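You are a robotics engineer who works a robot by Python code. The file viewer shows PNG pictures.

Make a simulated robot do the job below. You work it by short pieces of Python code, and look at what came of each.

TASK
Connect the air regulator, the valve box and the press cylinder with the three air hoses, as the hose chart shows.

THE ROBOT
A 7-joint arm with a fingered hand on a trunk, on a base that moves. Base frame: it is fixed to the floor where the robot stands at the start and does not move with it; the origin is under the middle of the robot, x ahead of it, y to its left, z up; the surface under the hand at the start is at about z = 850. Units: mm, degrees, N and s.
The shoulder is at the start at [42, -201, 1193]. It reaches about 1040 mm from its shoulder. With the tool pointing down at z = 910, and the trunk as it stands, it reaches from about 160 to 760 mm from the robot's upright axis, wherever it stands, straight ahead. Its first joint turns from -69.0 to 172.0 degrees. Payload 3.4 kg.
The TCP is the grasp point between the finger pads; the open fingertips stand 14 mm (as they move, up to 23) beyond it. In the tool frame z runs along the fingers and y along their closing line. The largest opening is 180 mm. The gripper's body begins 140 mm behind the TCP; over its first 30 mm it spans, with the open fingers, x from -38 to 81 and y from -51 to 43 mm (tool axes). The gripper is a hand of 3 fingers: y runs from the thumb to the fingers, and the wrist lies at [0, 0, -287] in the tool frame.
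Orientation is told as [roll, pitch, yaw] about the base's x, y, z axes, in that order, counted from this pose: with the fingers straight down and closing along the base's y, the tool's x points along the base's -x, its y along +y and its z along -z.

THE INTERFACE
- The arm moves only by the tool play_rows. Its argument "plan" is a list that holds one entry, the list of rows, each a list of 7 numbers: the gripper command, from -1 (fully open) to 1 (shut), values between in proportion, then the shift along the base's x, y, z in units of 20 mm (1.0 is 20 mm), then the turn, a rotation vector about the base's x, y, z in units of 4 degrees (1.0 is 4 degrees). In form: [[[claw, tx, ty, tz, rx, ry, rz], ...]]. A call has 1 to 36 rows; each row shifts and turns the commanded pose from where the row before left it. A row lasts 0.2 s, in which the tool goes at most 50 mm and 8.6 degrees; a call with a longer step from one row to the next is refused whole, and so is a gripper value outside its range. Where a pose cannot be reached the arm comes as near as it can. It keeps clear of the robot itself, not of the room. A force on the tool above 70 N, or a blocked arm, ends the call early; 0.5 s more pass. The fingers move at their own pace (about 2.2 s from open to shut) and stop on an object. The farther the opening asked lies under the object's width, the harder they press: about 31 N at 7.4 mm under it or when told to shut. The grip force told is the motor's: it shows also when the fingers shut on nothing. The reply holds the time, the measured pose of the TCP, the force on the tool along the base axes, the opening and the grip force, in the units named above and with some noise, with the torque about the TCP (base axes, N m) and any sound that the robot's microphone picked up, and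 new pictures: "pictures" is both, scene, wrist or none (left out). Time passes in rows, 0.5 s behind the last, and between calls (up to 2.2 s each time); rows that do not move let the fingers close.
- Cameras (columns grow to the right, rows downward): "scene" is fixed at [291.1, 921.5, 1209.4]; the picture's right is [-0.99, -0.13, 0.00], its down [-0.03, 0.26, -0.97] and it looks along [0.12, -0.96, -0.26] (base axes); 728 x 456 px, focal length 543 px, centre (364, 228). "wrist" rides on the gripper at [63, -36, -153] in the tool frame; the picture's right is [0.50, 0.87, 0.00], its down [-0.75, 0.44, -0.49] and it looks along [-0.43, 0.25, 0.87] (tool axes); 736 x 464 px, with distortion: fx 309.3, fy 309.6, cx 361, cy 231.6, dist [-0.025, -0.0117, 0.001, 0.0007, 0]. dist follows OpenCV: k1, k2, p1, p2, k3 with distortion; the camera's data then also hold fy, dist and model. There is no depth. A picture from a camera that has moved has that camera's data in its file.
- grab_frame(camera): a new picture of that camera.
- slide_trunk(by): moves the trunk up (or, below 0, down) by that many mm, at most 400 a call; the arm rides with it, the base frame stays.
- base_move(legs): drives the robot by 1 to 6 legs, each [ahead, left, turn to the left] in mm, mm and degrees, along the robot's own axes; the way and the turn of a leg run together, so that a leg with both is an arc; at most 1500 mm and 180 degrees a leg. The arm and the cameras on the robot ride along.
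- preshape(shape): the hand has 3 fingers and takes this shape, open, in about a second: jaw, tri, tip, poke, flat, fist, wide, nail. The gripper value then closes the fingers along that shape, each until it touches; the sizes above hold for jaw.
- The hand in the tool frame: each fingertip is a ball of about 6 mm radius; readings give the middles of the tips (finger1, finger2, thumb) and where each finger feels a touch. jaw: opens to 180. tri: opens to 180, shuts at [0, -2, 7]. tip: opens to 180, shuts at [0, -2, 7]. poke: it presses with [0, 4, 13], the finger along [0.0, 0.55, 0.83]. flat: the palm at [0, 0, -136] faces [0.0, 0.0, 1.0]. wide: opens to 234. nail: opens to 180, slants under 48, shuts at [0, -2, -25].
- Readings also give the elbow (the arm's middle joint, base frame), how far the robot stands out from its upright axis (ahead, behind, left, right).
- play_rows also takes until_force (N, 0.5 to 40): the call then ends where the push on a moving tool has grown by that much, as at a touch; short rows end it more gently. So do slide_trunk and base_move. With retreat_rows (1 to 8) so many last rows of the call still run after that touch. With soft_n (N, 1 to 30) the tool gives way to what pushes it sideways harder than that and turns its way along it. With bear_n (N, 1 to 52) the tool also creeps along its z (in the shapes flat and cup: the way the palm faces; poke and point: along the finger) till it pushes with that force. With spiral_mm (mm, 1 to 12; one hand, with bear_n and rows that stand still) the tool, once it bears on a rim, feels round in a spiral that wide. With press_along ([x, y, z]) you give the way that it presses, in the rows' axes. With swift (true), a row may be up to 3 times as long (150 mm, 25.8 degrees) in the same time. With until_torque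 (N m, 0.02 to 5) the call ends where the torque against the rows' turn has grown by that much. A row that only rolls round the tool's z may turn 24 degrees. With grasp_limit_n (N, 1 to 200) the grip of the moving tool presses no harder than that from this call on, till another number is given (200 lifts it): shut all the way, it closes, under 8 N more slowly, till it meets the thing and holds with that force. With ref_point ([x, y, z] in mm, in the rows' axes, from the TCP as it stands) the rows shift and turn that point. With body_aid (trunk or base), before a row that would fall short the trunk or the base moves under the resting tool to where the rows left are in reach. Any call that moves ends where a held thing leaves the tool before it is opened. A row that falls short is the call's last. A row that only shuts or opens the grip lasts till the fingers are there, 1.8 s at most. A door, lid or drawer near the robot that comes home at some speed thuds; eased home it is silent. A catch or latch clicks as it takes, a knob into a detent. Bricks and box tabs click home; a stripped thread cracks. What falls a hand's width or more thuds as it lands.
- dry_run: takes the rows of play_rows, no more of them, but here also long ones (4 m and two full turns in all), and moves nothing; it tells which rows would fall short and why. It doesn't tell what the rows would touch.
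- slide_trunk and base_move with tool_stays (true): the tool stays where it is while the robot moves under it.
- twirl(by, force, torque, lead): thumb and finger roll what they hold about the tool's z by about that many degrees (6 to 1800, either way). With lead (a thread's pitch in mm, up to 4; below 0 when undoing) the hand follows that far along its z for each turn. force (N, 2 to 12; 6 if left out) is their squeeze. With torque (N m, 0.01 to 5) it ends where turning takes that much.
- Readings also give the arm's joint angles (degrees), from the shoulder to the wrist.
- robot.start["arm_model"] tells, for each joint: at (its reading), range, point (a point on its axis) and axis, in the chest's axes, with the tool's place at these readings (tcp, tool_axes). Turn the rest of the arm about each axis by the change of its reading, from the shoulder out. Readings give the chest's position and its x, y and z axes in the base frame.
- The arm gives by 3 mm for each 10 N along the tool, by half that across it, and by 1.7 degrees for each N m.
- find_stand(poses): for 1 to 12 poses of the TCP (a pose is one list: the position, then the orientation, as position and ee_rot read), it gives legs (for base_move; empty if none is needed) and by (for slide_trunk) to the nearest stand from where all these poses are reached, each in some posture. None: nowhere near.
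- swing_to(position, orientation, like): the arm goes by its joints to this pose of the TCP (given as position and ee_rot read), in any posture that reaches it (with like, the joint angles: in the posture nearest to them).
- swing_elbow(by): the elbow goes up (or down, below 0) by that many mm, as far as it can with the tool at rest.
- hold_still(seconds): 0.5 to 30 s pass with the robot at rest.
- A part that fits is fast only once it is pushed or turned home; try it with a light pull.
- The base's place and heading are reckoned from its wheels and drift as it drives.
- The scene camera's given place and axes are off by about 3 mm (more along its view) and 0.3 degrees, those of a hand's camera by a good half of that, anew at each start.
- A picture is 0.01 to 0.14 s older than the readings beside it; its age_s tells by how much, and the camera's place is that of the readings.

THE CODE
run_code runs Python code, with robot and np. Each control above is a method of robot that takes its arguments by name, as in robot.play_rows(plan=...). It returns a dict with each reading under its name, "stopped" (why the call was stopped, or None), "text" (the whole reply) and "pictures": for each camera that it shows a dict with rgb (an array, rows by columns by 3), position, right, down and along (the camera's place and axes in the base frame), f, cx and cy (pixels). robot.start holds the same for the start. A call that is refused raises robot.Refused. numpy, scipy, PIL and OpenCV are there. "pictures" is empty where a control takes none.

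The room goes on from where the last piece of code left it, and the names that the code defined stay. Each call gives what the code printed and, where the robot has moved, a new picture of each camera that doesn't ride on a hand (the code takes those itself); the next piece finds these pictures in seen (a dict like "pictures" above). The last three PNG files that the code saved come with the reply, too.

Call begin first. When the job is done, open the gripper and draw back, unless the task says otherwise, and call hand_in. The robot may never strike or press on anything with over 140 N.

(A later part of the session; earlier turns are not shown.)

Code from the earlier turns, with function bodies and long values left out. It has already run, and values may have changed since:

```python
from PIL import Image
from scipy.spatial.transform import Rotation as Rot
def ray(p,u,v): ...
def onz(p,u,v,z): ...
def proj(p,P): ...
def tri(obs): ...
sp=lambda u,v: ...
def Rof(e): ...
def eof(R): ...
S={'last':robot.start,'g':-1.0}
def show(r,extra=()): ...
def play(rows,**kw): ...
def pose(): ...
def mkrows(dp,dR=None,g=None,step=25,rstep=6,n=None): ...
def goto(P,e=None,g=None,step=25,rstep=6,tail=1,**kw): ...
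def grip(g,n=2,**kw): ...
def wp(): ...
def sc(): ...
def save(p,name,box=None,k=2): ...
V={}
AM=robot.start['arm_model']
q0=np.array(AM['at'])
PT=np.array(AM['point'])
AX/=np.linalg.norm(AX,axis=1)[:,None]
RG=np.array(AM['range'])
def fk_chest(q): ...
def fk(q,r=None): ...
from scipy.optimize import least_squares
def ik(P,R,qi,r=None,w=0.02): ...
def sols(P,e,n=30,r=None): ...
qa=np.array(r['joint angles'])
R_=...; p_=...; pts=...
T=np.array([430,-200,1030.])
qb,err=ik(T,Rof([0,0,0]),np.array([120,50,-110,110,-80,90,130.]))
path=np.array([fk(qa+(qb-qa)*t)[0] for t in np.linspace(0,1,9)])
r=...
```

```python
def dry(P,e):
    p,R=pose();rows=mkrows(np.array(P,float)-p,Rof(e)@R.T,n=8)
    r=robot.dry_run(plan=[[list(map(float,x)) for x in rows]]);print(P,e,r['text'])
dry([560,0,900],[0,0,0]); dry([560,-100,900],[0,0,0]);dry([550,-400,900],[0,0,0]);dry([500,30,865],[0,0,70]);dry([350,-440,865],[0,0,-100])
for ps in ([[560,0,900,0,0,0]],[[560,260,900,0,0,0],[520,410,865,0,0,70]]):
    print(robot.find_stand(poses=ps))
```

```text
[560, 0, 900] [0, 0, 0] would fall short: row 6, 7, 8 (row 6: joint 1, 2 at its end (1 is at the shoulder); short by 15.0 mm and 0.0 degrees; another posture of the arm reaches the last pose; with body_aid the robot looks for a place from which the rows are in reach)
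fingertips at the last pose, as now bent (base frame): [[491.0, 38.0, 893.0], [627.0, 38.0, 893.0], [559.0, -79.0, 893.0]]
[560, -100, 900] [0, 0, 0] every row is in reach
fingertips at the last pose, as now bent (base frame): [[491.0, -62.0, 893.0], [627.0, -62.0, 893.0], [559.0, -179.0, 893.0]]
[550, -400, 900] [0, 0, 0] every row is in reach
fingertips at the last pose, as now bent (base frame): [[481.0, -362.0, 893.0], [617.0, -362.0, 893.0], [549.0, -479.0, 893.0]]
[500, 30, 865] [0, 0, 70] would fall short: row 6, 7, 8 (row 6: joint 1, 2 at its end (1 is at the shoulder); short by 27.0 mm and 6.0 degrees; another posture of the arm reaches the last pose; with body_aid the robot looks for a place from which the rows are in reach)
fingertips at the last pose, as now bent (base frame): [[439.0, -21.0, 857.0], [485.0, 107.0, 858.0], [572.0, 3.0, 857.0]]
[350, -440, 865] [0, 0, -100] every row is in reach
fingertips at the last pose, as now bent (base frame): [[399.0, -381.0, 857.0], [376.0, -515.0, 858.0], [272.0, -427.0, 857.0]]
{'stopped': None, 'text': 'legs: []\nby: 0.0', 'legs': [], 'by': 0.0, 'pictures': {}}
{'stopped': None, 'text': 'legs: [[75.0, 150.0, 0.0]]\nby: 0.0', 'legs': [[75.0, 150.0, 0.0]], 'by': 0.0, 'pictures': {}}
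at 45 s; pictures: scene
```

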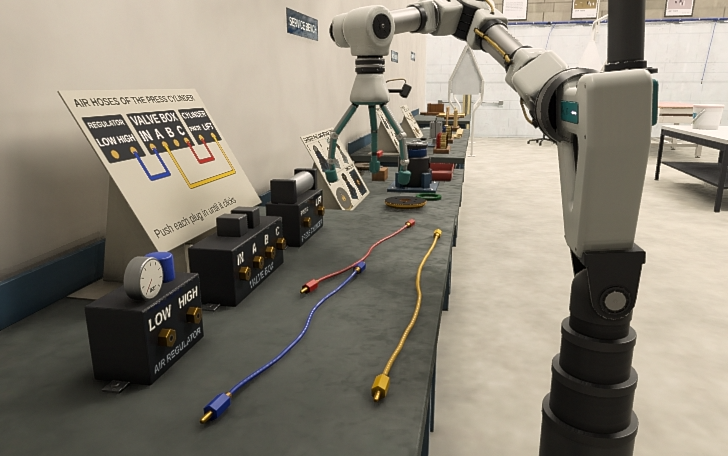

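```python
r=goto([370,-340,1120],[0,0,0],tail=2); show(r,['joint angles','elbow'])
qa=np.array(r['joint angles'])
T=np.array([440,40,1040.])
qb,err=ik(T,Rof([0,0,0]),np.array([130,25,-120,110,-70,75,150.]));print(qb,err)
path=np.array([fk(qa+(qb-qa)*t)[0] for t in np.linspace(0,1,9)]);print(path)
if path[:,2].min()>980 and path[:,0].max()<500:
  try:
    r=robot.swing_to(position=list(T),orientation=[0,0,0],like=list(qb));S['last']=r;print(r['text'])
    V['d']=wp();save(V['d'],'a.png')
  except robot.Refused as e: print('refused',e)
```

```text
stopped:None | position:[369.6, -340.1, 1118.9] | ee_rot:[0.1, 0.1, 0.0] | wrist_force:[0.1, 1.0, 0.1] | wrist_torque:[-0.04, 0.02, -0.02] | width:142.7 | finger_force:0.0 | joint angles:[-11.3, 108.6, 41.5, 112.2, -63.6, 104.5, 124.8] | elbow:[107.3, -559.2, 1310.1]
[ 131.9   19.2 -113.4   99.5  -56.5   76.8  159. ] 0.002880136043006025
[[ 366.7 -335.1 1122.1]
 [ 370.4 -347.7 1097.6]
 [ 390.8 -317.6 1072.3]
 [ 419.5 -248.7 1062.4]
 [ 438.7 -154.8 1070.8]
 [ 436.1  -56.9 1083.7]
 [ 418.6   20.8 1081.8]
 [ 411.3   57.2 1059.8]
 [ 440.    40.  1040. ]]
time: 53.4
position: [439.6, 39.1, 1039.5]
ee_rot: [0.0, 0.1, -0.1]
wrist_force: [-0.2, -0.2, -0.2]
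wrist_torque: [0.0, -0.01, 0.03]
width: 142.7
finger_force: 0.2
shape: jaw
fingertips: [[67.9, 38.7, 7.1], [-68.2, 39.1, 6.6], [0.2, -78.0, 7.3]]
joint angles: [131.4, 19.1, -112.5, 99.7, -57.0, 77.3, 160.0]
elbow: [354.1, -297.6, 1388.6]
trunk travel left (down, up): [-286.0, 256.0]
robot x, y, heading: [0.7, 1.9, -0.1]
stands out: [552.0, 255.0, 238.0, 376.0]
chest position: [29.0, -4.0, 1180.2]
chest axes: [[0.9961, 0.0003, -0.0887], [0.0, 1.0, 0.0027], [0.0887, -0.0027, 0.9961]]
at 53 s; pictures: scene, a.png
```

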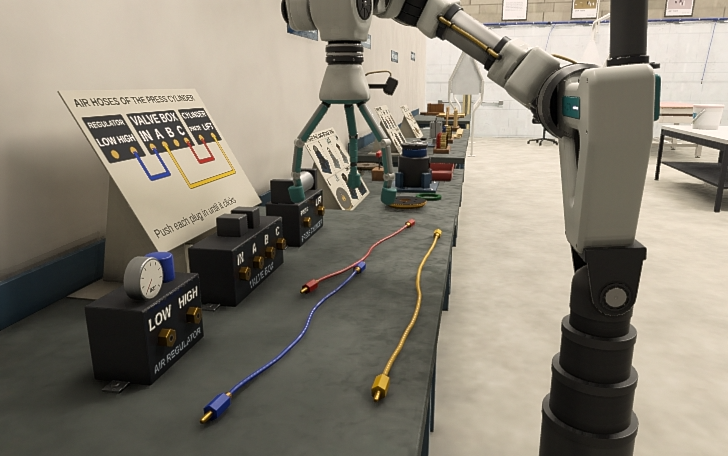

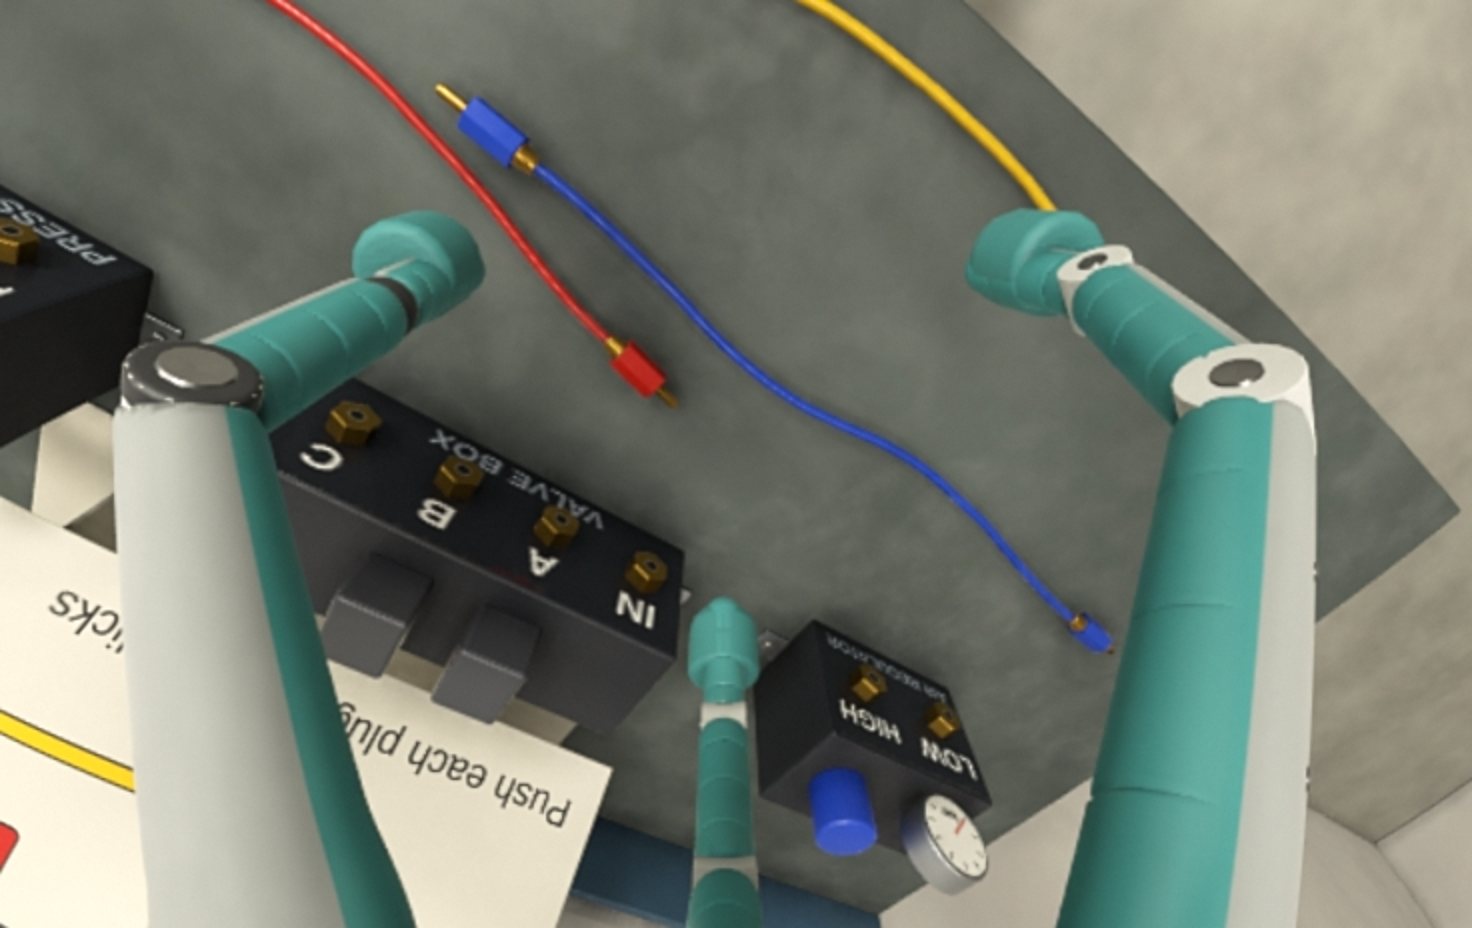

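```python
r=goto([470,0,950],[0,0,0],g=-0.2,tail=4); show(r,['joint angles'])
V['e']=wp(); save(V['e'],'a.png')
r=goto([490,20,940],[0,0,65],g=0.0,tail=4); show(r,['joint angles'])
V['f']=wp(); save(V['f'],'b.png')
r=goto([470,60,1000],[0,0,0],g=0.68,tail=4); show(r,['joint angles','fingertips'])
V['g']=wp(); s1=sc(); save(s1,'c.png',(250,60,450,270),6)
```

```text
stopped:None | position:[471.6, 1.4, 950.2] | ee_rot:[0.0, 0.0, 0.1] | wrist_force:[-0.1, -0.1, -0.1] | wrist_torque:[-0.01, -0.01, 0.0] | width:107.7 | finger_force:0.1 | joint angles:[123.2, 22.4, -118.7, 101.1, -66.1, 70.1, 157.8]
stopped:None | position:[489.1, 20.2, 940.9] | ee_rot:[0.2, -0.1, 65.2] | wrist_force:[0.2, 0.2, -0.3] | wrist_torque:[0.01, 0.0, -0.02] | width:89.3 | finger_force:0.1 | joint angles:[116.1, 21.3, -111.4, 96.0, -71.0, 75.5, 93.3]
stopped:None | position:[469.8, 59.8, 1000.7] | ee_rot:[0.1, 0.2, 0.0] | wrist_force:[-1.4, 0.1, -0.2] | wrist_torque:[-0.02, -0.01, 0.0] | width:28.1 | finger_force:0.0 | joint angles:[125.4, 15.1, -114.9, 94.4, -60.1, 74.0, 158.3] | fingertips:[[18.5, 10.0, 6.5], [-17.7, 11.5, 8.1], [-0.4, -21.5, 8.5]]
at 61 s; pictures: scene, a.png, b.png, c.png
```

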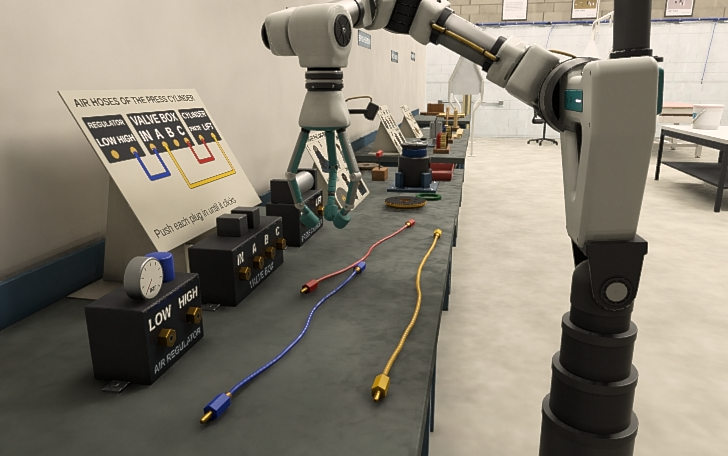

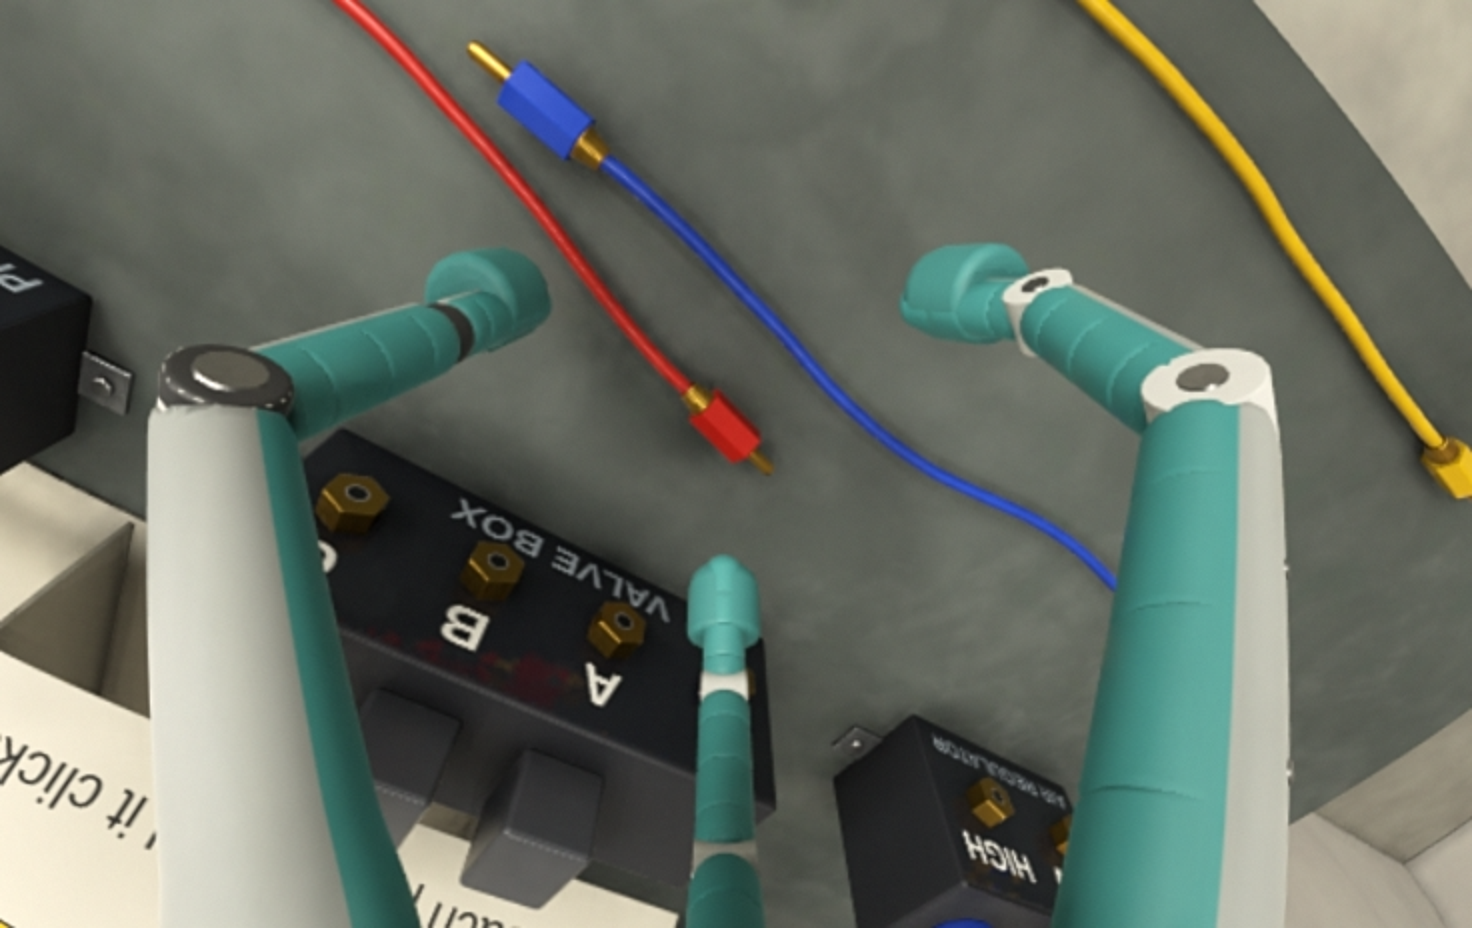

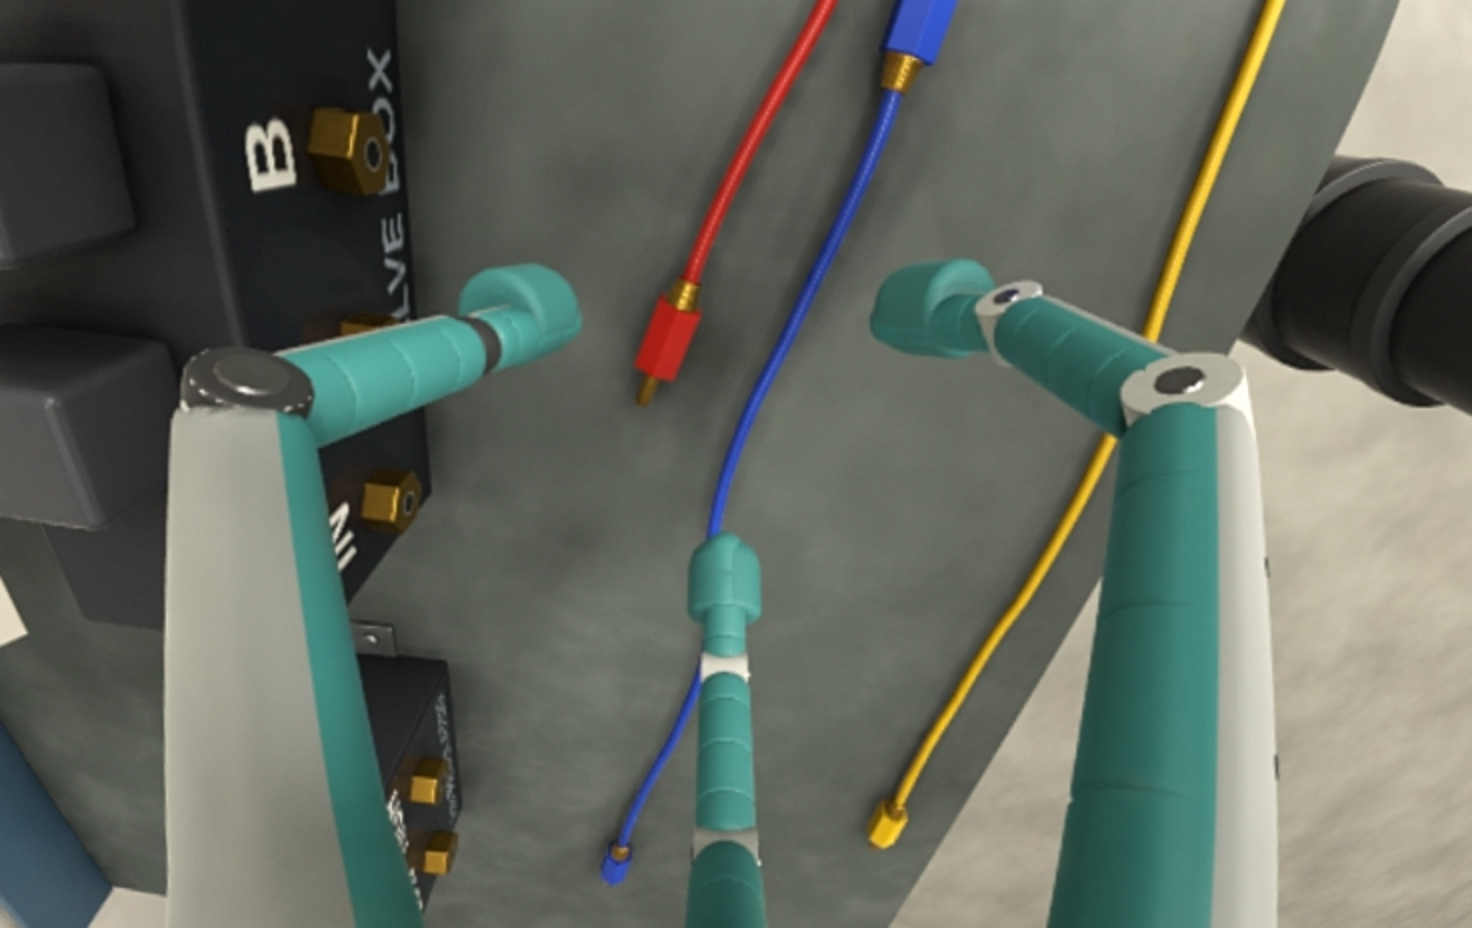

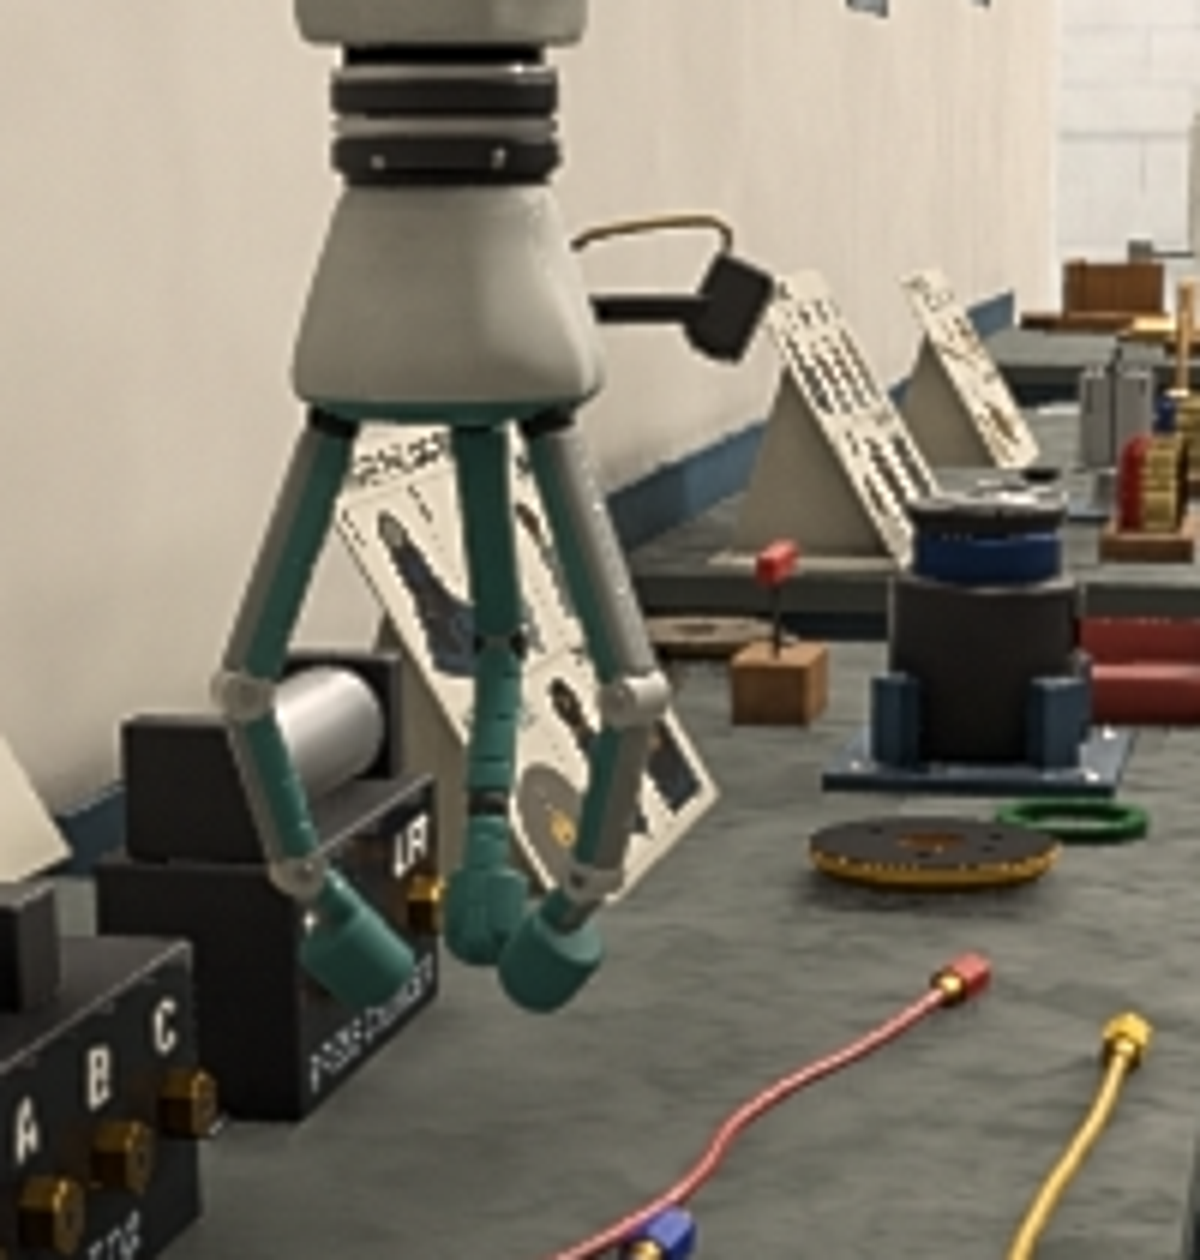

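```python
from PIL import ImageDraw
def crop(p,c,h=40,k=8,marks=None,lines=None):
    x0,y0=int(round(c[0]-h)),int(round(c[1]-h))
    im=Image.fromarray(p['rgb']).crop((x0,y0,x0+2*h,y0+2*h)).resize((2*h*k,2*h*k),Image.BICUBIC)
    d=ImageDraw.Draw(im)
    f=lambda u,v:((u-x0+0.5)*k,(v-y0+0.5)*k)
    for u in range((x0//10+1)*10,x0+2*h,10):
        x=f(u,0)[0];d.line([(x,0),(x,8)],fill='white');d.text((x-8,9),str(u),fill='white')
    for v in range((y0//10+1)*10,y0+2*h,10):
        y=f(0,v)[1];d.line([(0,y),(8,y)],fill='white');d.text((10,y-5),str(v),fill='white')
    for u in range((x0//10+1)*10,x0+2*h,10):
        for v in range((y0//10+1)*10,y0+2*h,10):
            x,y=f(u,v);d.point([(x,y),(x+1,y),(x,y+1),(x+1,y+1)],fill='white')
    if marks is not None:
        for u,v in marks:
            x,y=f(u,v);d.line([(x-5,y),(x+5,y)],fill='lime');d.line([(x,y-5),(x,y+5)],fill='lime')
    if lines is not None:
        for L in lines: d.line([f(*a) for a in L],fill='lime')
    return im
def sheet(ims,name,cols=2):
    w=max(i.width for i in ims);h=max(i.height for i in ims);rows=(len(ims)+cols-1)//cols
    o=Image.new('RGB',(w*cols,h*rows))
    for i,im in enumerate(ims):o.paste(im,((i%cols)*w,(i//cols)*h))
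    o.save(name)
sheet([crop(V['e'],(270,52),45),crop(V['e'],(362,215),45),crop(V['f'],(335,170),45),crop(V['f'],(172,76),45)],'a.png')
# ports
obs=dict(B=[('a',613,578),('b',574,571),('c',816,654),('d',462,471),('e',498,562),('f',372,153)],C=[('a',516,528),('b',471,517),('d',357,415),('e',357,493)],A=[('b',672,616),('d',561,519),('e',623,621)],IN=[('a',786,660),('d',650,565),('f',408,503)])
for n,o in obs.items(): print(n,*tri([(V[k],u/2-0.25,v/2-0.25) for k,u,v in o]))
```

```text
B [596.1 -35.6 900.4] [0.5 0.4 0.5 0.7 0.6 0.9]
C [591.4 -95.  900. ] [0.6 0.4 0.7 0.2]
A [598.2  24.  901.5] [0.3 0.1 0.3]
IN [602.8  83.7 900.2] [1.  0.7 0.5]
at 61 s; pictures: a.png
```

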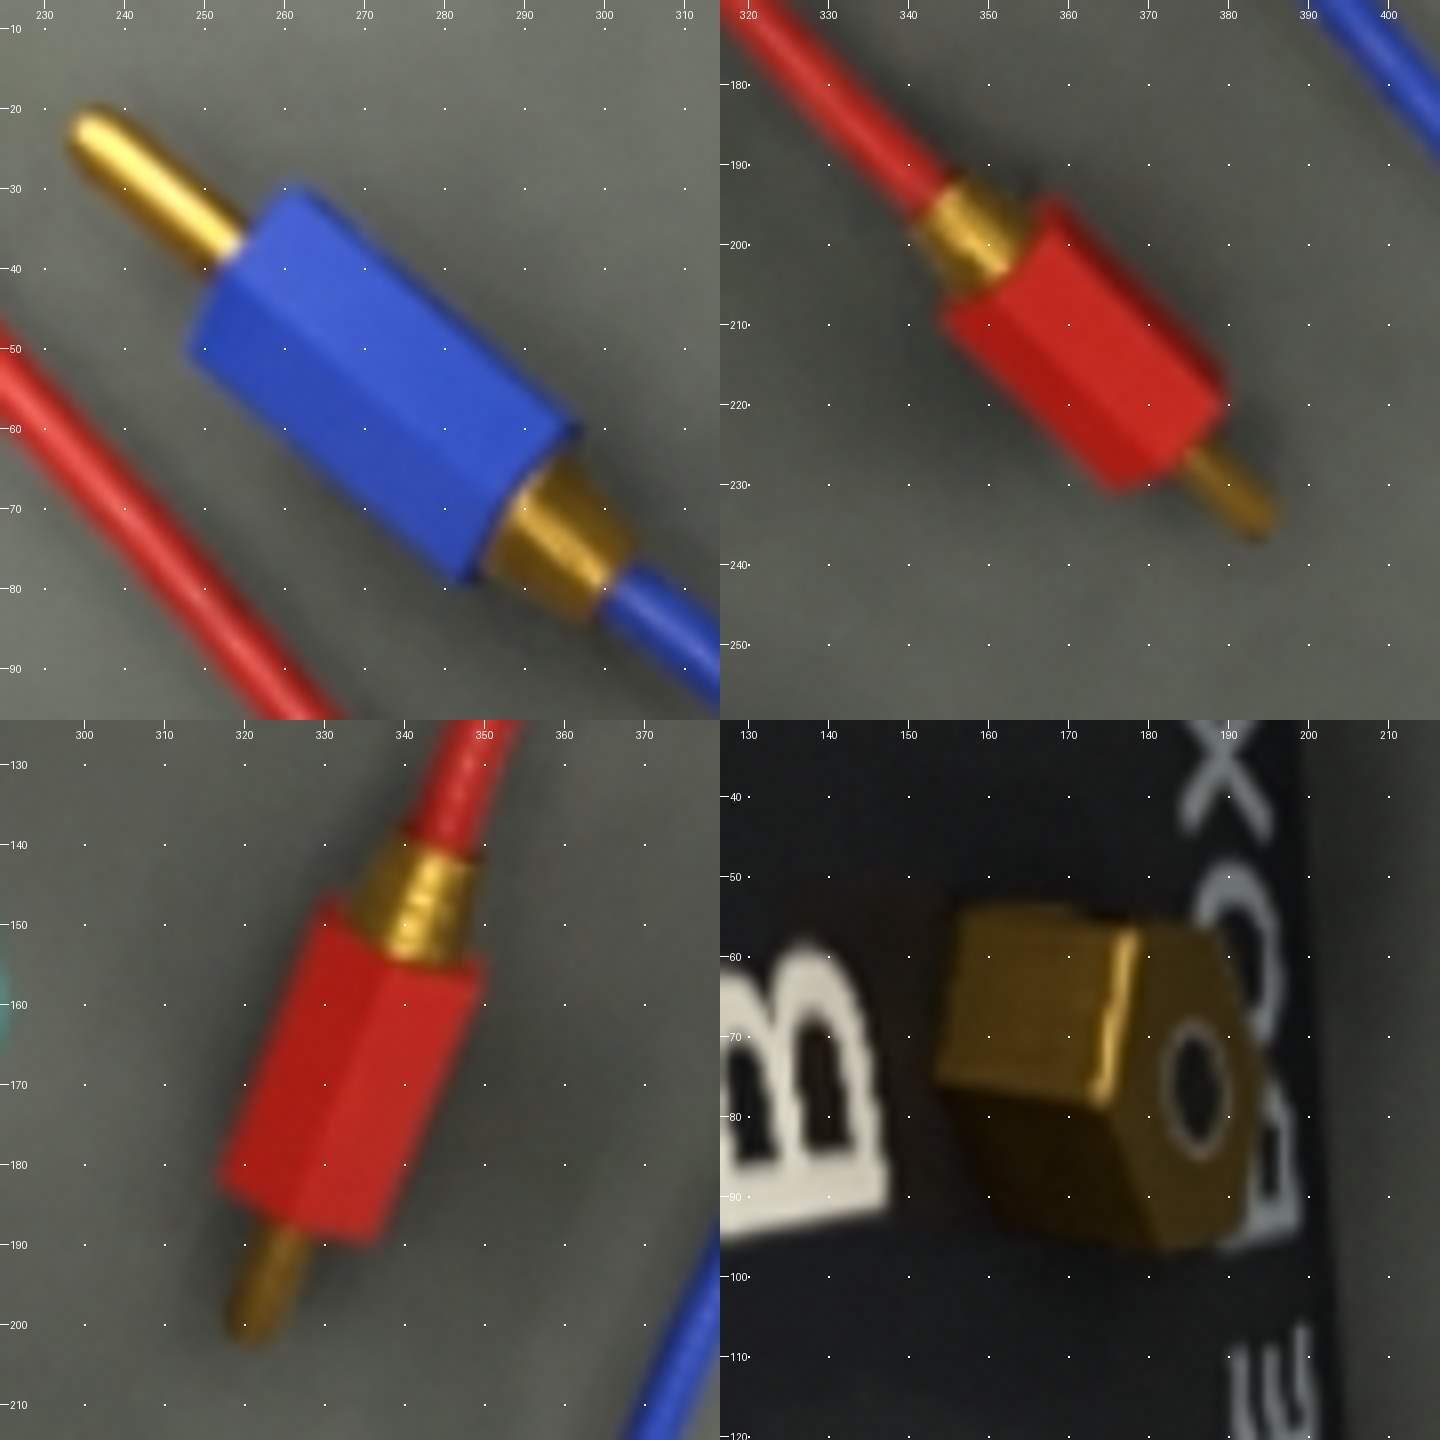

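```python
e,f=V['e'],V['f']
print('red tip',*tri([(e,384.5,235.5),(f,320.5,202)]))
print('red ferrule end',*tri([(e,343.5,194),(f,344.5,139.5)]))
print('red corner front',*tri([(e,366.5,231),(f,317,182.5)]), 'rear',*tri([(e,344,209),(f,330.5,147.5)]))
print('blue tip',*tri([(e,234,21.5),(V['d'],436/2,88/2),(V['a'],613/2,221/2),(V['c'],850/2,354/2)]))
z=860
for n,(u,v) in dict(tip=(234,21.5),f1=(261,29.5),f2=(248,50.5),r1=(297,60.5),r2=(282.5,79.5),fe=(301.5,79.5)).items():print(n,onz(e,u,v,z))
def onplane(p,u,v,P0,n):
    o,d=ray(p,u,v);return o+d*((np.array(P0)-o)@n)/(d@n)
PB=np.array([596.1,-35.6,900.4]);nx=np.array([np.cos(np.radians(-3.6)),np.sin(np.radians(-3.6)),0])
a=onplane(f,174,78,PB,nx);b=onplane(f,178,56,PB,nx);print('nut corners',a,b,a-PB)
print('nut base',onz(f,153.5,75.5,a[2]))
# box top edge, bottom edge
F=PB+nx*16
print('top',onplane(f,215/2,250/2,F,nx),'bottom',onplane(f,415/2,300/2,F,nx), 'd corners',onplane(V['d'],675/2,655/2,F,nx),onplane(V['d'],684/2,550/2,F,nx))
# thumb profile in tool frame (picture g)
cam=dict(position=np.array([63,-36,-153.]),right=np.array([0.4975,0.8675,0]),down=np.array([-0.755,0.433,-0.492]),along=np.array([-0.427,0.245,0.870]),f=309.3,fy=309.6,cx=361,cy=231.6,dist=e['dist'])
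save(V['g'],'b.png')
```

```text
red tip [520.3  53.6 861.9] [0.1 0.1]
red ferrule end [504.2   2.4 859.4] [0.5 0.5]
red corner front [523.4  36.3 863.8] [0.3 0.3] rear [514.1   8.3 864.3] [0.8 0.8]
blue tip [ 432.2 -118.8  860.3] [0.7 1.3 0.7 0.8]
tip [ 431.6 -119.   860. ]
f1 [ 427.2 -101.4  860. ]
f2 [ 443.2 -104.6  860. ]
r1 [432.4 -72.6 860. ]
r2 [448.4 -76.6 860. ]
fe [441.8 -64.8 860. ]
nut corners [596.1 -35.8 911.9] [595.4 -46.4 905.4] [-0.  -0.2 11.5]
nut base [607.2 -36.3 911.9]
top [613.3 -16.7 946.4] bottom [615.9  23.6 843.1] d corners [621.5 113.3 942.8] [621.5 113.2 846.1]
at 61 s; pictures: b.png
```

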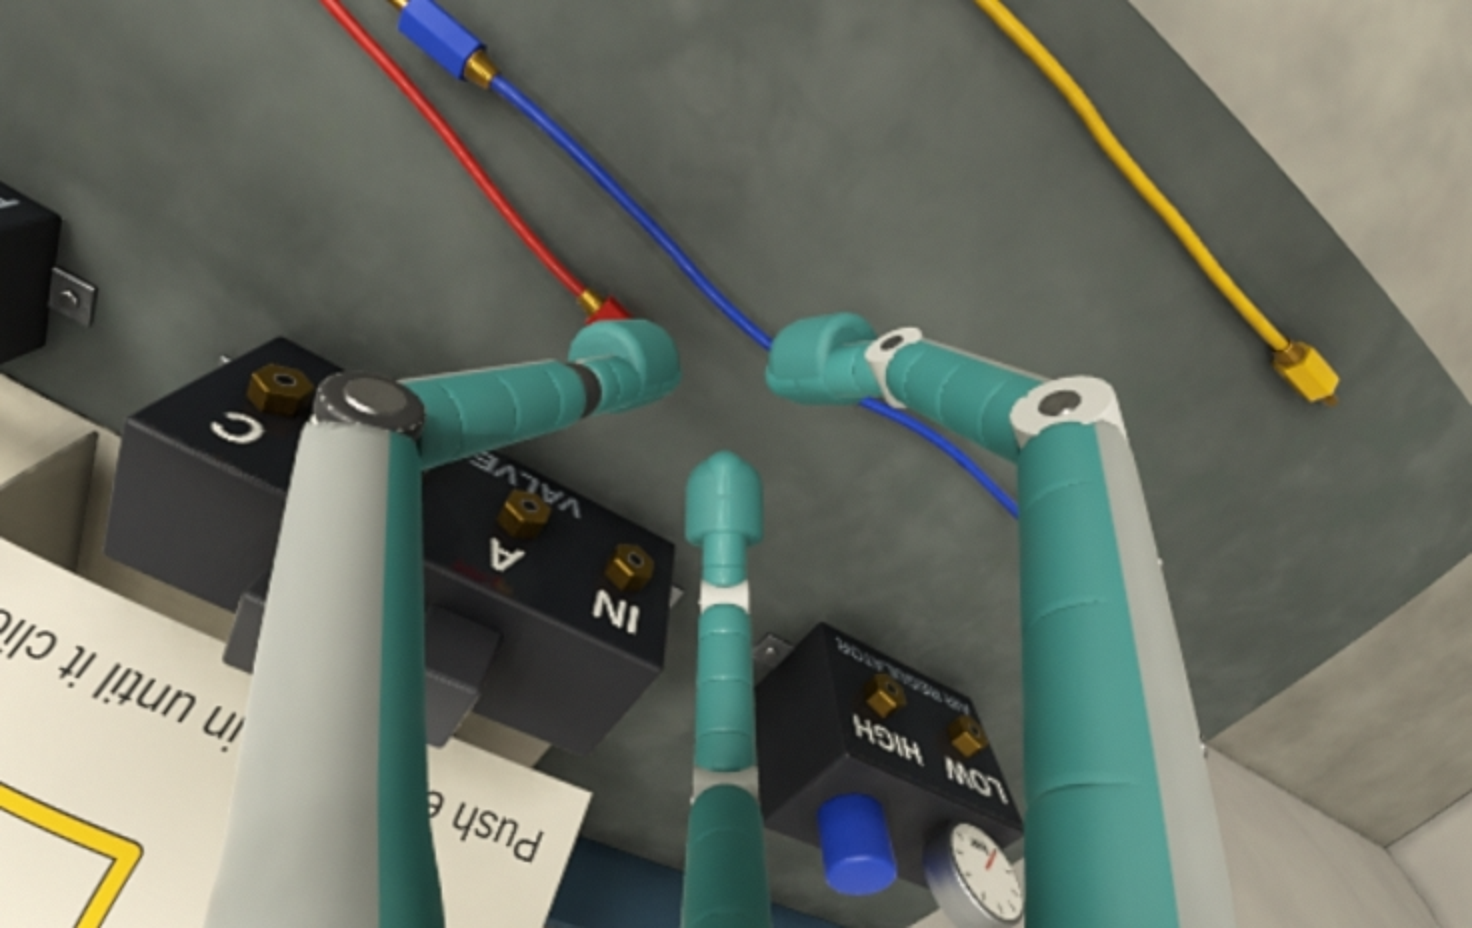

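```python
r=goto([470,150,1000],[0,0,30],g=0.8,tail=4); show(r,['joint angles','fingertips'])
ims=[sc() for i in range(6)]
s2=dict(ims[0]);s2['rgb']=np.mean([i['rgb'] for i in ims],0).astype(np.uint8)
p,R=pose();tips=p+np.array(r['fingertips'])@R.T
w=wp()
sheet([crop(s2,proj(s2,p+[0,0,35])[0],50,8,marks=proj(s2,tips)),crop(w,(362,205),80,5,marks=proj(w,tips))],'a.png')
print(proj(s2,tips),proj(s2,p),proj(s2,[p+[10,0,0],p+[0,0,10]]))
```

```text
stopped:None | position:[470.2, 149.0, 999.1] | ee_rot:[-0.3, -0.1, 29.9] | wrist_force:[0.0, -0.2, -0.1] | wrist_torque:[-0.01, 0.01, -0.03] | width:17.5 | finger_force:0.0 | joint angles:[120.8, 3.4, -109.1, 83.1, -61.5, 77.8, 132.2] | fingertips:[[13.4, 8.0, 8.0], [-13.3, 6.6, 8.3], [-0.1, -15.0, 7.5]]
[[321.6 231.7]
 [304.2 233.5]
 [308.5 228.5]] [[311.3 226.1]] [[304.8 225.9]
 [311.2 219.7]]
at 64 s; pictures: scene, a.png
```

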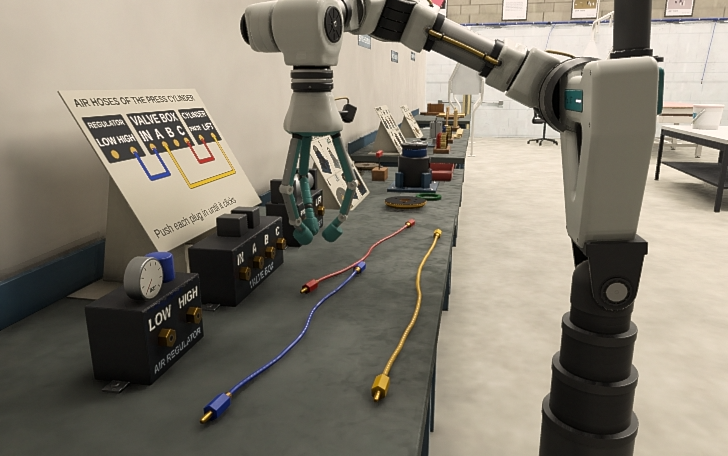

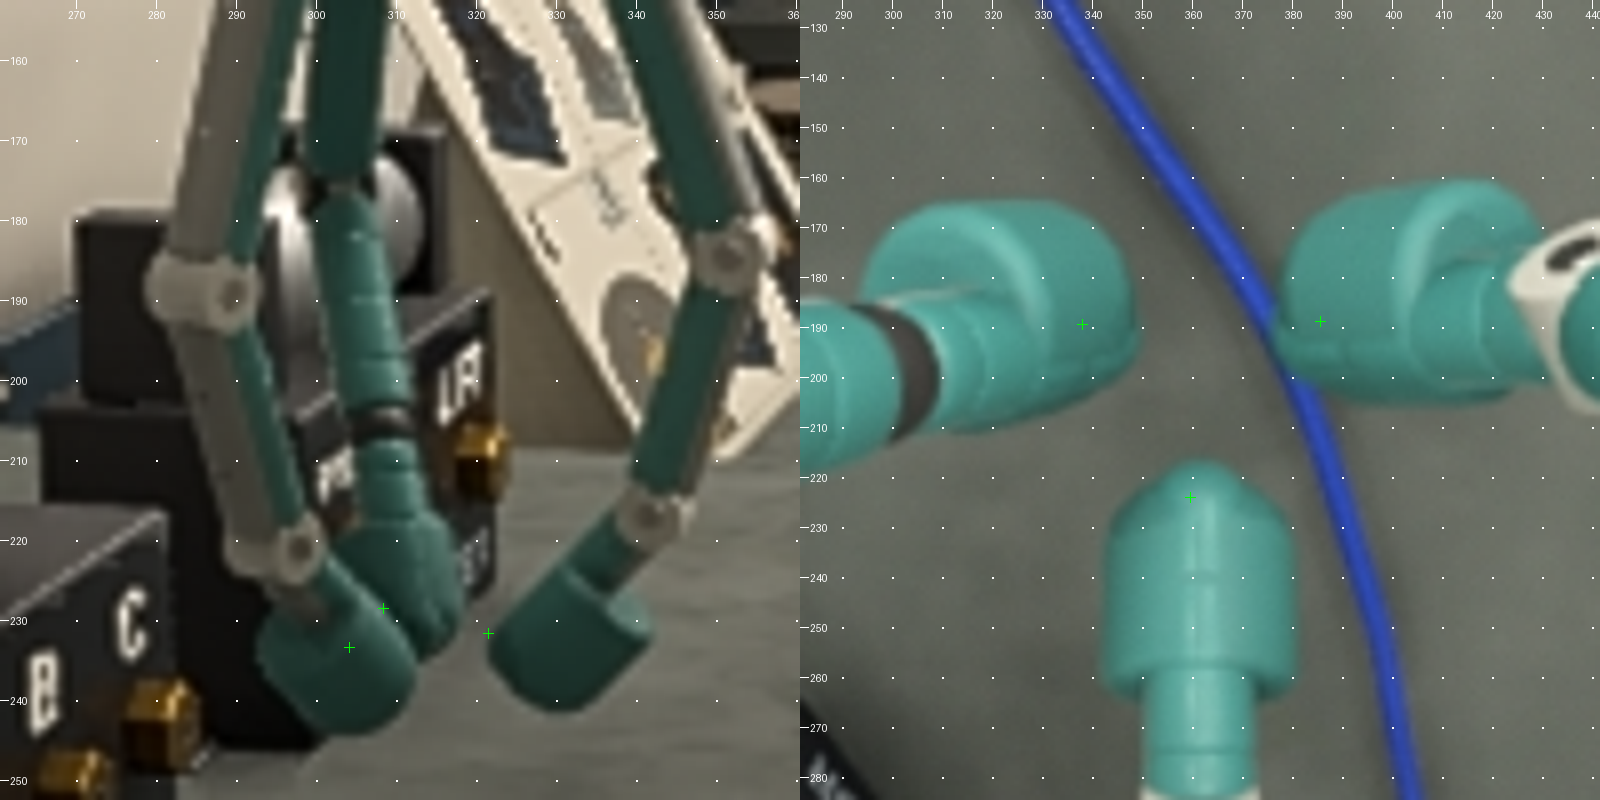

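```python
def touch(d,n,step=2,f=3,**kw):
    d=np.array(d,float);d/=np.linalg.norm(d)
    return play([[S['g'],*(d*step/20),0,0,0]]*n,until_force=f,**kw)
r=goto([500,-190,960],[0,0,0],tail=0)
for g in (0.75,0.4,0.0):
    r=goto([500,-190,885],[0,0,0],g=g,tail=3)
    r=touch([0,0,-1],24,step=1.2,f=2.5); print(g); print(r['text'] if g==0.75 else (r['stopped'],r['position'],r['wrist_force'],r['fingertips']))
    r=robot.hold_still(seconds=0.6);S['last']=r; print(r['position'],r['wrist_force'],r['fingertips'])
    if g==0.75: save(wp(),'a.png')
    r=goto([500,-190,890],[0,0,0])
```

```text
0.75
time: 72.6
position: [499.5, -189.4, 865.2]
ee_rot: [0.0, 0.1, 0.0]
wrist_force: [0.3, 0.8, 1.1]
wrist_torque: [0.02, 0.0, 0.01]
width: 22.7
finger_force: 0.0
shape: jaw
fingertips: [[15.7, 9.1, 7.1], [-15.1, 10.3, 6.7], [0.3, -18.1, 7.0]]
touch: [[15.2, 9.0, 15.4], -, -]
joint angles: [116.8, 46.7, -125.9, 104.0, -79.2, 68.4, 140.5]
elbow: [311.4, -462.7, 1283.4]
joints allow a turn about the tool's z of: [30.0, -310.0]
trunk travel left (down, up): [-297.0, 245.0]
robot x, y, heading: [0.8, 1.9, -0.1]
stands out: [606.0, 255.0, 238.0, 554.0]
chest position: [27.0, -4.3, 1190.6]
chest axes: [[0.997, 0.0003, -0.0777], [0.0, 1.0, 0.0043], [0.0777, -0.0043, 0.997]]
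stopped in row 20: the force on the tool changed by as much as was asked; the commanded pose now lies on the row's line, as far along as the tool got
[499.4, -189.4, 865.2] [0.4, 0.7, 1.2] [[15.7, 9.1, 7.1], [-15.1, 10.3, 6.7], [0.3, -18.1, 7.0]]
0.4
("stopped in row 19: the force on the tool changed by as much as was asked; the commanded pose now lies on the row's line, as far along as the tool got", [498.0, -190.9, 865.4], [-0.2, 0.0, 1.7], [[27.5, 17.0, 6.6], [-29.0, 15.6, 7.5], [-0.2, -34.1, 6.9]])
[498.1, -190.9, 865.4] [0.2, -0.4, 1.3] [[29.4, 16.5, 6.9], [-29.0, 15.6, 7.5], [-0.2, -34.1, 6.9]]
0.0
("stopped in row 21: the force on the tool changed by as much as was asked; the commanded pose now lies on the row's line, as far along as the tool got", [499.6, -191.1, 864.0], [-0.6, 0.2, 0.0], [[43.7, 25.0, 6.7], [-43.9, 24.9, 7.0], [0.2, -51.0, 6.6]])
[500.5, -190.6, 864.0] [0.7, -0.9, 1.5] [[44.9, 25.7, 6.0], [-44.8, 25.5, 6.8], [0.2, -51.0, 6.6]]
at 88 s; pictures: scene, a.png
```

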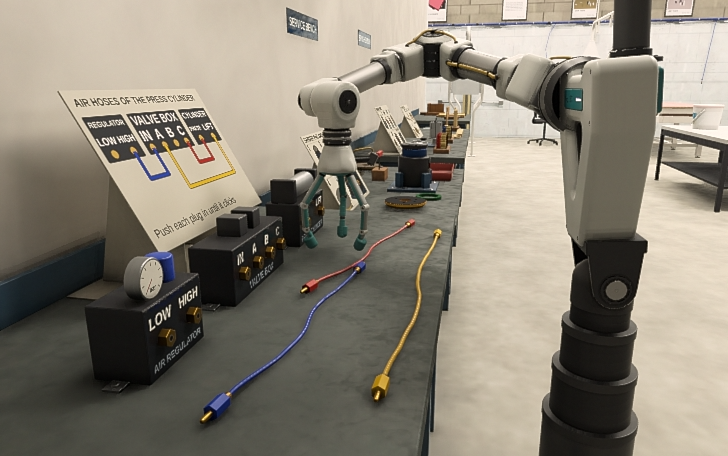

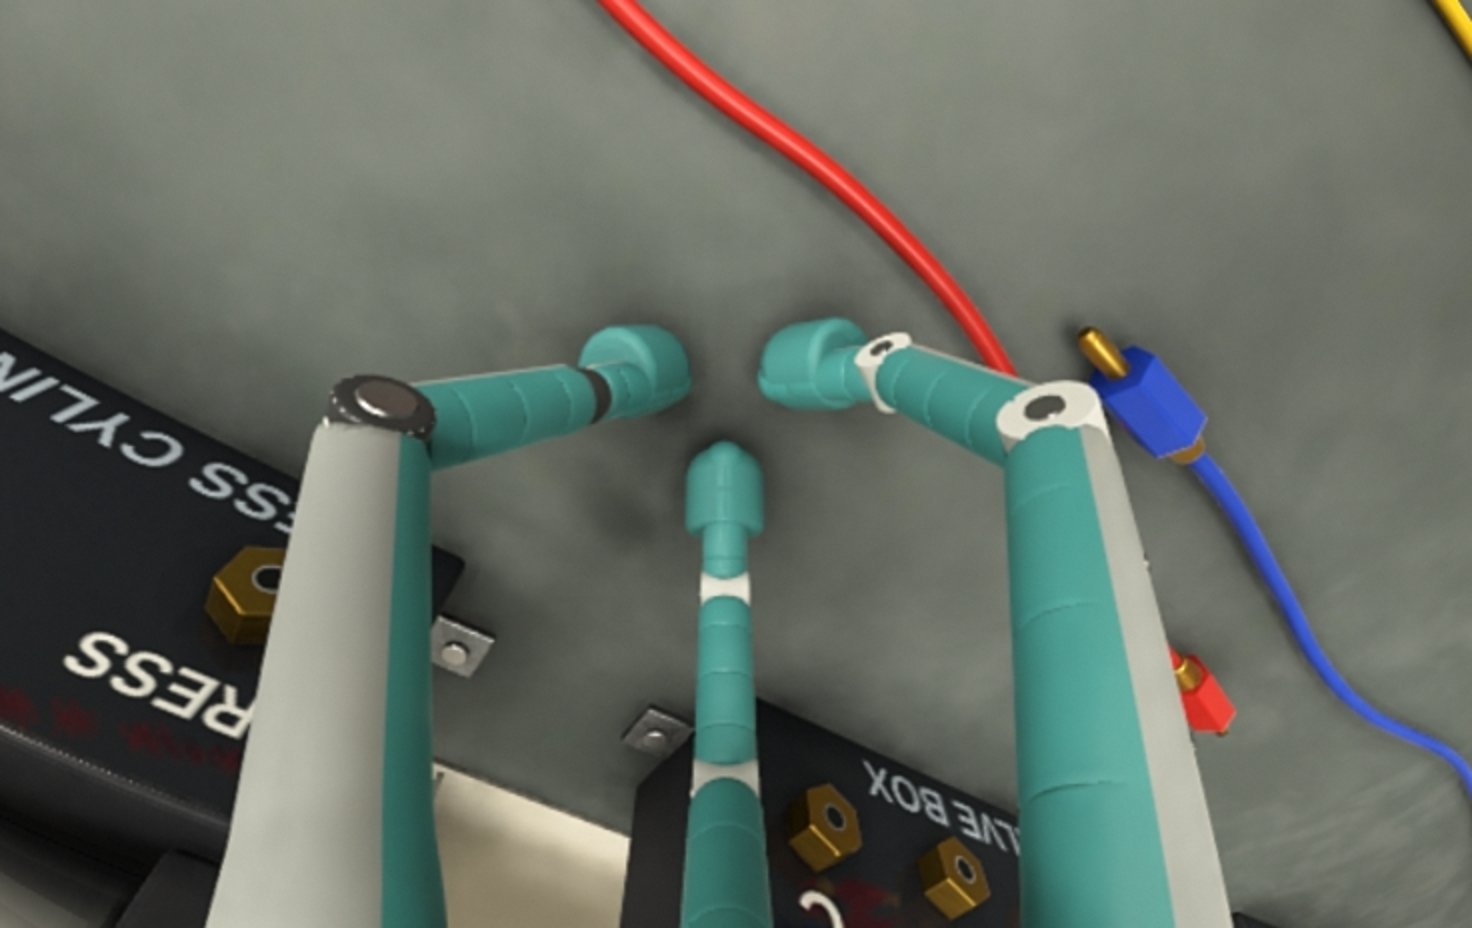

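```python
Z=np.array([0,0,1.])
def U(psi): return np.array([np.cos(np.radians(psi)),np.sin(np.radians(psi)),0])
def Rl(psi,th,top='T'):
    u=U(psi);t=np.radians(th)
    tz=u*np.sin(t)-Z*np.cos(t);up=u*np.cos(t)+Z*np.sin(t)
    ty=-up;R=np.stack([np.cross(ty,tz),ty,tz],1)
    a={'T':0,'1':-120,'2':120}[top]
    return R@Rot.from_euler('z',a,degrees=True).as_matrix()
for t,d in (('T',[0,-1,0]),('1',[.866,.5,0]),('2',[-.866,.5,0])): print(t,Rl(0,50,t)@d)
qc=np.array(S['last']['joint angles'])
for top in 'T1':
    print(top)
    for n,P,psi in (('r1',[512,23,860],72),('C',[570,-95,900],-3.6),('PRESS',[560,-275,900],-3.6),('r2',[355,-450,860],-100),('y2',[283,-355,860],-100),('LIFT',[552,-396,900],-3.6),('A',[577,24,900],-3.6),('b2',[437,-88,860],-100),('y1',[345,350,860],90)):
        best=[]
        for j7 in (-120,0,120):
          for j5 in (-90,-30):
            qi=np.array([115,40,-110,105,j5,60,j7]);q,err=ik(np.array(P,float),Rl(psi,50,top),qi)
            best.append((err>1,np.linalg.norm(q-qi),q,err))
        b=sorted(best,key=lambda x:x[:2])[0];print(' ',n,b[2],round(b[3],1),fk(b[2])[2][3])
```

```text
T [0.6 0.  0.8]
1 [ 0.6 -0.   0.8]
2 [0.6 0.  0.8]
T
  r1 [  83.7   54.2 -103.1  109.7  -78.3   24.8  -32.2] 0.0 [ 288.1 -494.2 1135.6]
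  C [ 116.9   28.8 -124.6  128.4 -139.6   75.7  117.4] 0.0 [ 373.6 -362.5 1306.5]
  PRESS [ 119.8   69.4 -128.7  133.9 -146.9   60.9   87.7] 0.0 [ 195.3 -551.7 1239.2]
  r2 [ 118.3   51.7 -142.6  118.5 -107.3  101.9  164.2] 0.0 [ 286.  -489.9 1268.9]
  y2 [ 117.2   32.  -146.   128.6  -93.    93.9 -171.7] 0.0 [ 363.2 -389.  1295.1]
  LIFT [ 112.    93.6 -117.5  125.7 -135.9   46.    54.8] 0.0 [  51.8 -586.  1176.2]
  A [ 116.2    8.6 -120.9  115.7 -130.3   77.3  122.7] 0.0 [ 406.7 -230.8 1316.7]
  b2 [ 110.6   -5.8 -135.5   82.   -68.3   98.2  172. ] 0.0 [ 415.3 -139.  1273.7]
  y1 [  84.1    6.4  -99.6  101.8 -112.7   32.3   13.4] 0.0 [ 422.3 -211.8 1114.7]
1
  r1 [  83.7   54.2 -103.1  109.7  -78.3   24.8 -152.2] 0.0 [ 288.1 -494.2 1135.6]
  C [ 116.9   28.8 -124.6  128.4 -139.5   75.7   -2.6] 0.0 [ 373.7 -362.3 1306.5]
  PRESS [ 119.8   69.4 -128.8  133.9 -146.9   60.9  -32.3] 0.0 [ 195.5 -551.6 1239.2]
  r2 [ 118.3   51.6 -142.6  118.5 -107.3  101.9   44.2] 0.0 [ 286.1 -489.8 1268.9]
  y2 [ 117.2   32.  -146.   128.6  -93.    93.9   68.3] 0.0 [ 363.2 -389.  1295.1]
  LIFT [ 111.9   93.6 -117.5  125.7 -135.9   46.   -65.1] 0.0 [  51.9 -586.  1176.2]
  A [ 116.2    8.6 -120.9  115.7 -130.3   77.3    2.7] 0.0 [ 406.7 -230.7 1316.7]
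  b2 [ 107.1   -2.9 -130.1   81.6  -73.4  102.9   53.6] 0.0 [ 421.8 -156.4 1253. ]
  y1 [  84.     6.4  -99.6  101.9 -112.7   32.3 -106.6] 0.0 [ 422.3 -211.8 1114.6]
at 88 s; pictures: none, as the robot has not moved
```

```python
r=goto([490,-170,960],[0,0,0],g=0.5,tail=0)
for y in (95,190,282): r=goto([490,-170,960],[0,0,y],tail=0,rstep=8); 
show(r,['joint angles'])
r=goto([490,-150,930],Rl(72,50,'1'),g=0.65,tail=3); show(r,['joint angles','elbow'])
r=goto([490,-150,890],Rl(72,50,'1'),tail=2)
r=touch([0,0,-1],30,step=1.2,f=2.5);print(r['text'])
p,R=pose();print(p+np.array(r['fingertips'])@R.T)
save(wp(),'a.png')
```

```text
stopped:None | position:[489.2, -168.3, 960.5] | ee_rot:[0.0, 0.3, -78.2] | wrist_force:[-0.2, -0.2, 0.2] | wrist_torque:[-0.06, -0.02, 0.02] | width:45.6 | finger_force:0.0 | joint angles:[103.0, 49.6, -98.0, 104.5, -83.9, 87.9, -137.5]
stopped:None | position:[488.4, -151.8, 930.8] | ee_rot:[30.8, 41.7, -66.5] | wrist_force:[0.0, 0.3, -0.5] | wrist_torque:[0.01, 0.01, 0.02] | width:32.9 | finger_force:0.0 | joint angles:[20.4, 63.0, -21.2, 110.3, -78.2, 61.9, -171.1] | elbow:[120.1, -537.8, 1047.1]
time: 108.7
position: [489.2, -154.8, 871.3]
ee_rot: [28.6, 41.6, -69.7]
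wrist_force: [-0.3, -0.1, 0.7]
wrist_torque: [0.0, -0.01, 0.03]
width: 32.9
finger_force: 0.0
shape: jaw
fingertips: [[19.0, 11.0, 6.5], [-18.8, 10.9, 7.1], [-0.5, -22.7, 6.3]]
joint angles: [10.7, 47.9, -6.2, 108.1, -91.3, 74.1, -171.9]
elbow: [102.9, -483.4, 953.0]
joints allow a turn about the tool's z of: [340.0, 0.0]
trunk travel left (down, up): [-315.0, 227.0]
robot x, y, heading: [0.8, 1.9, -0.1]
stands out: [527.0, 255.0, 238.0, 571.0]
chest position: [19.8, -6.2, 1209.3]
chest axes: [[0.9981, 0.0003, -0.0615], [0.0, 1.0, 0.0051], [0.0615, -0.0051, 0.9981]]
[[ 496.1 -136.8  883.6]
 [ 506.  -162.9  858.1]
 [ 469.7 -150.8  858.7]]
at 109 s; pictures: scene, a.png
```

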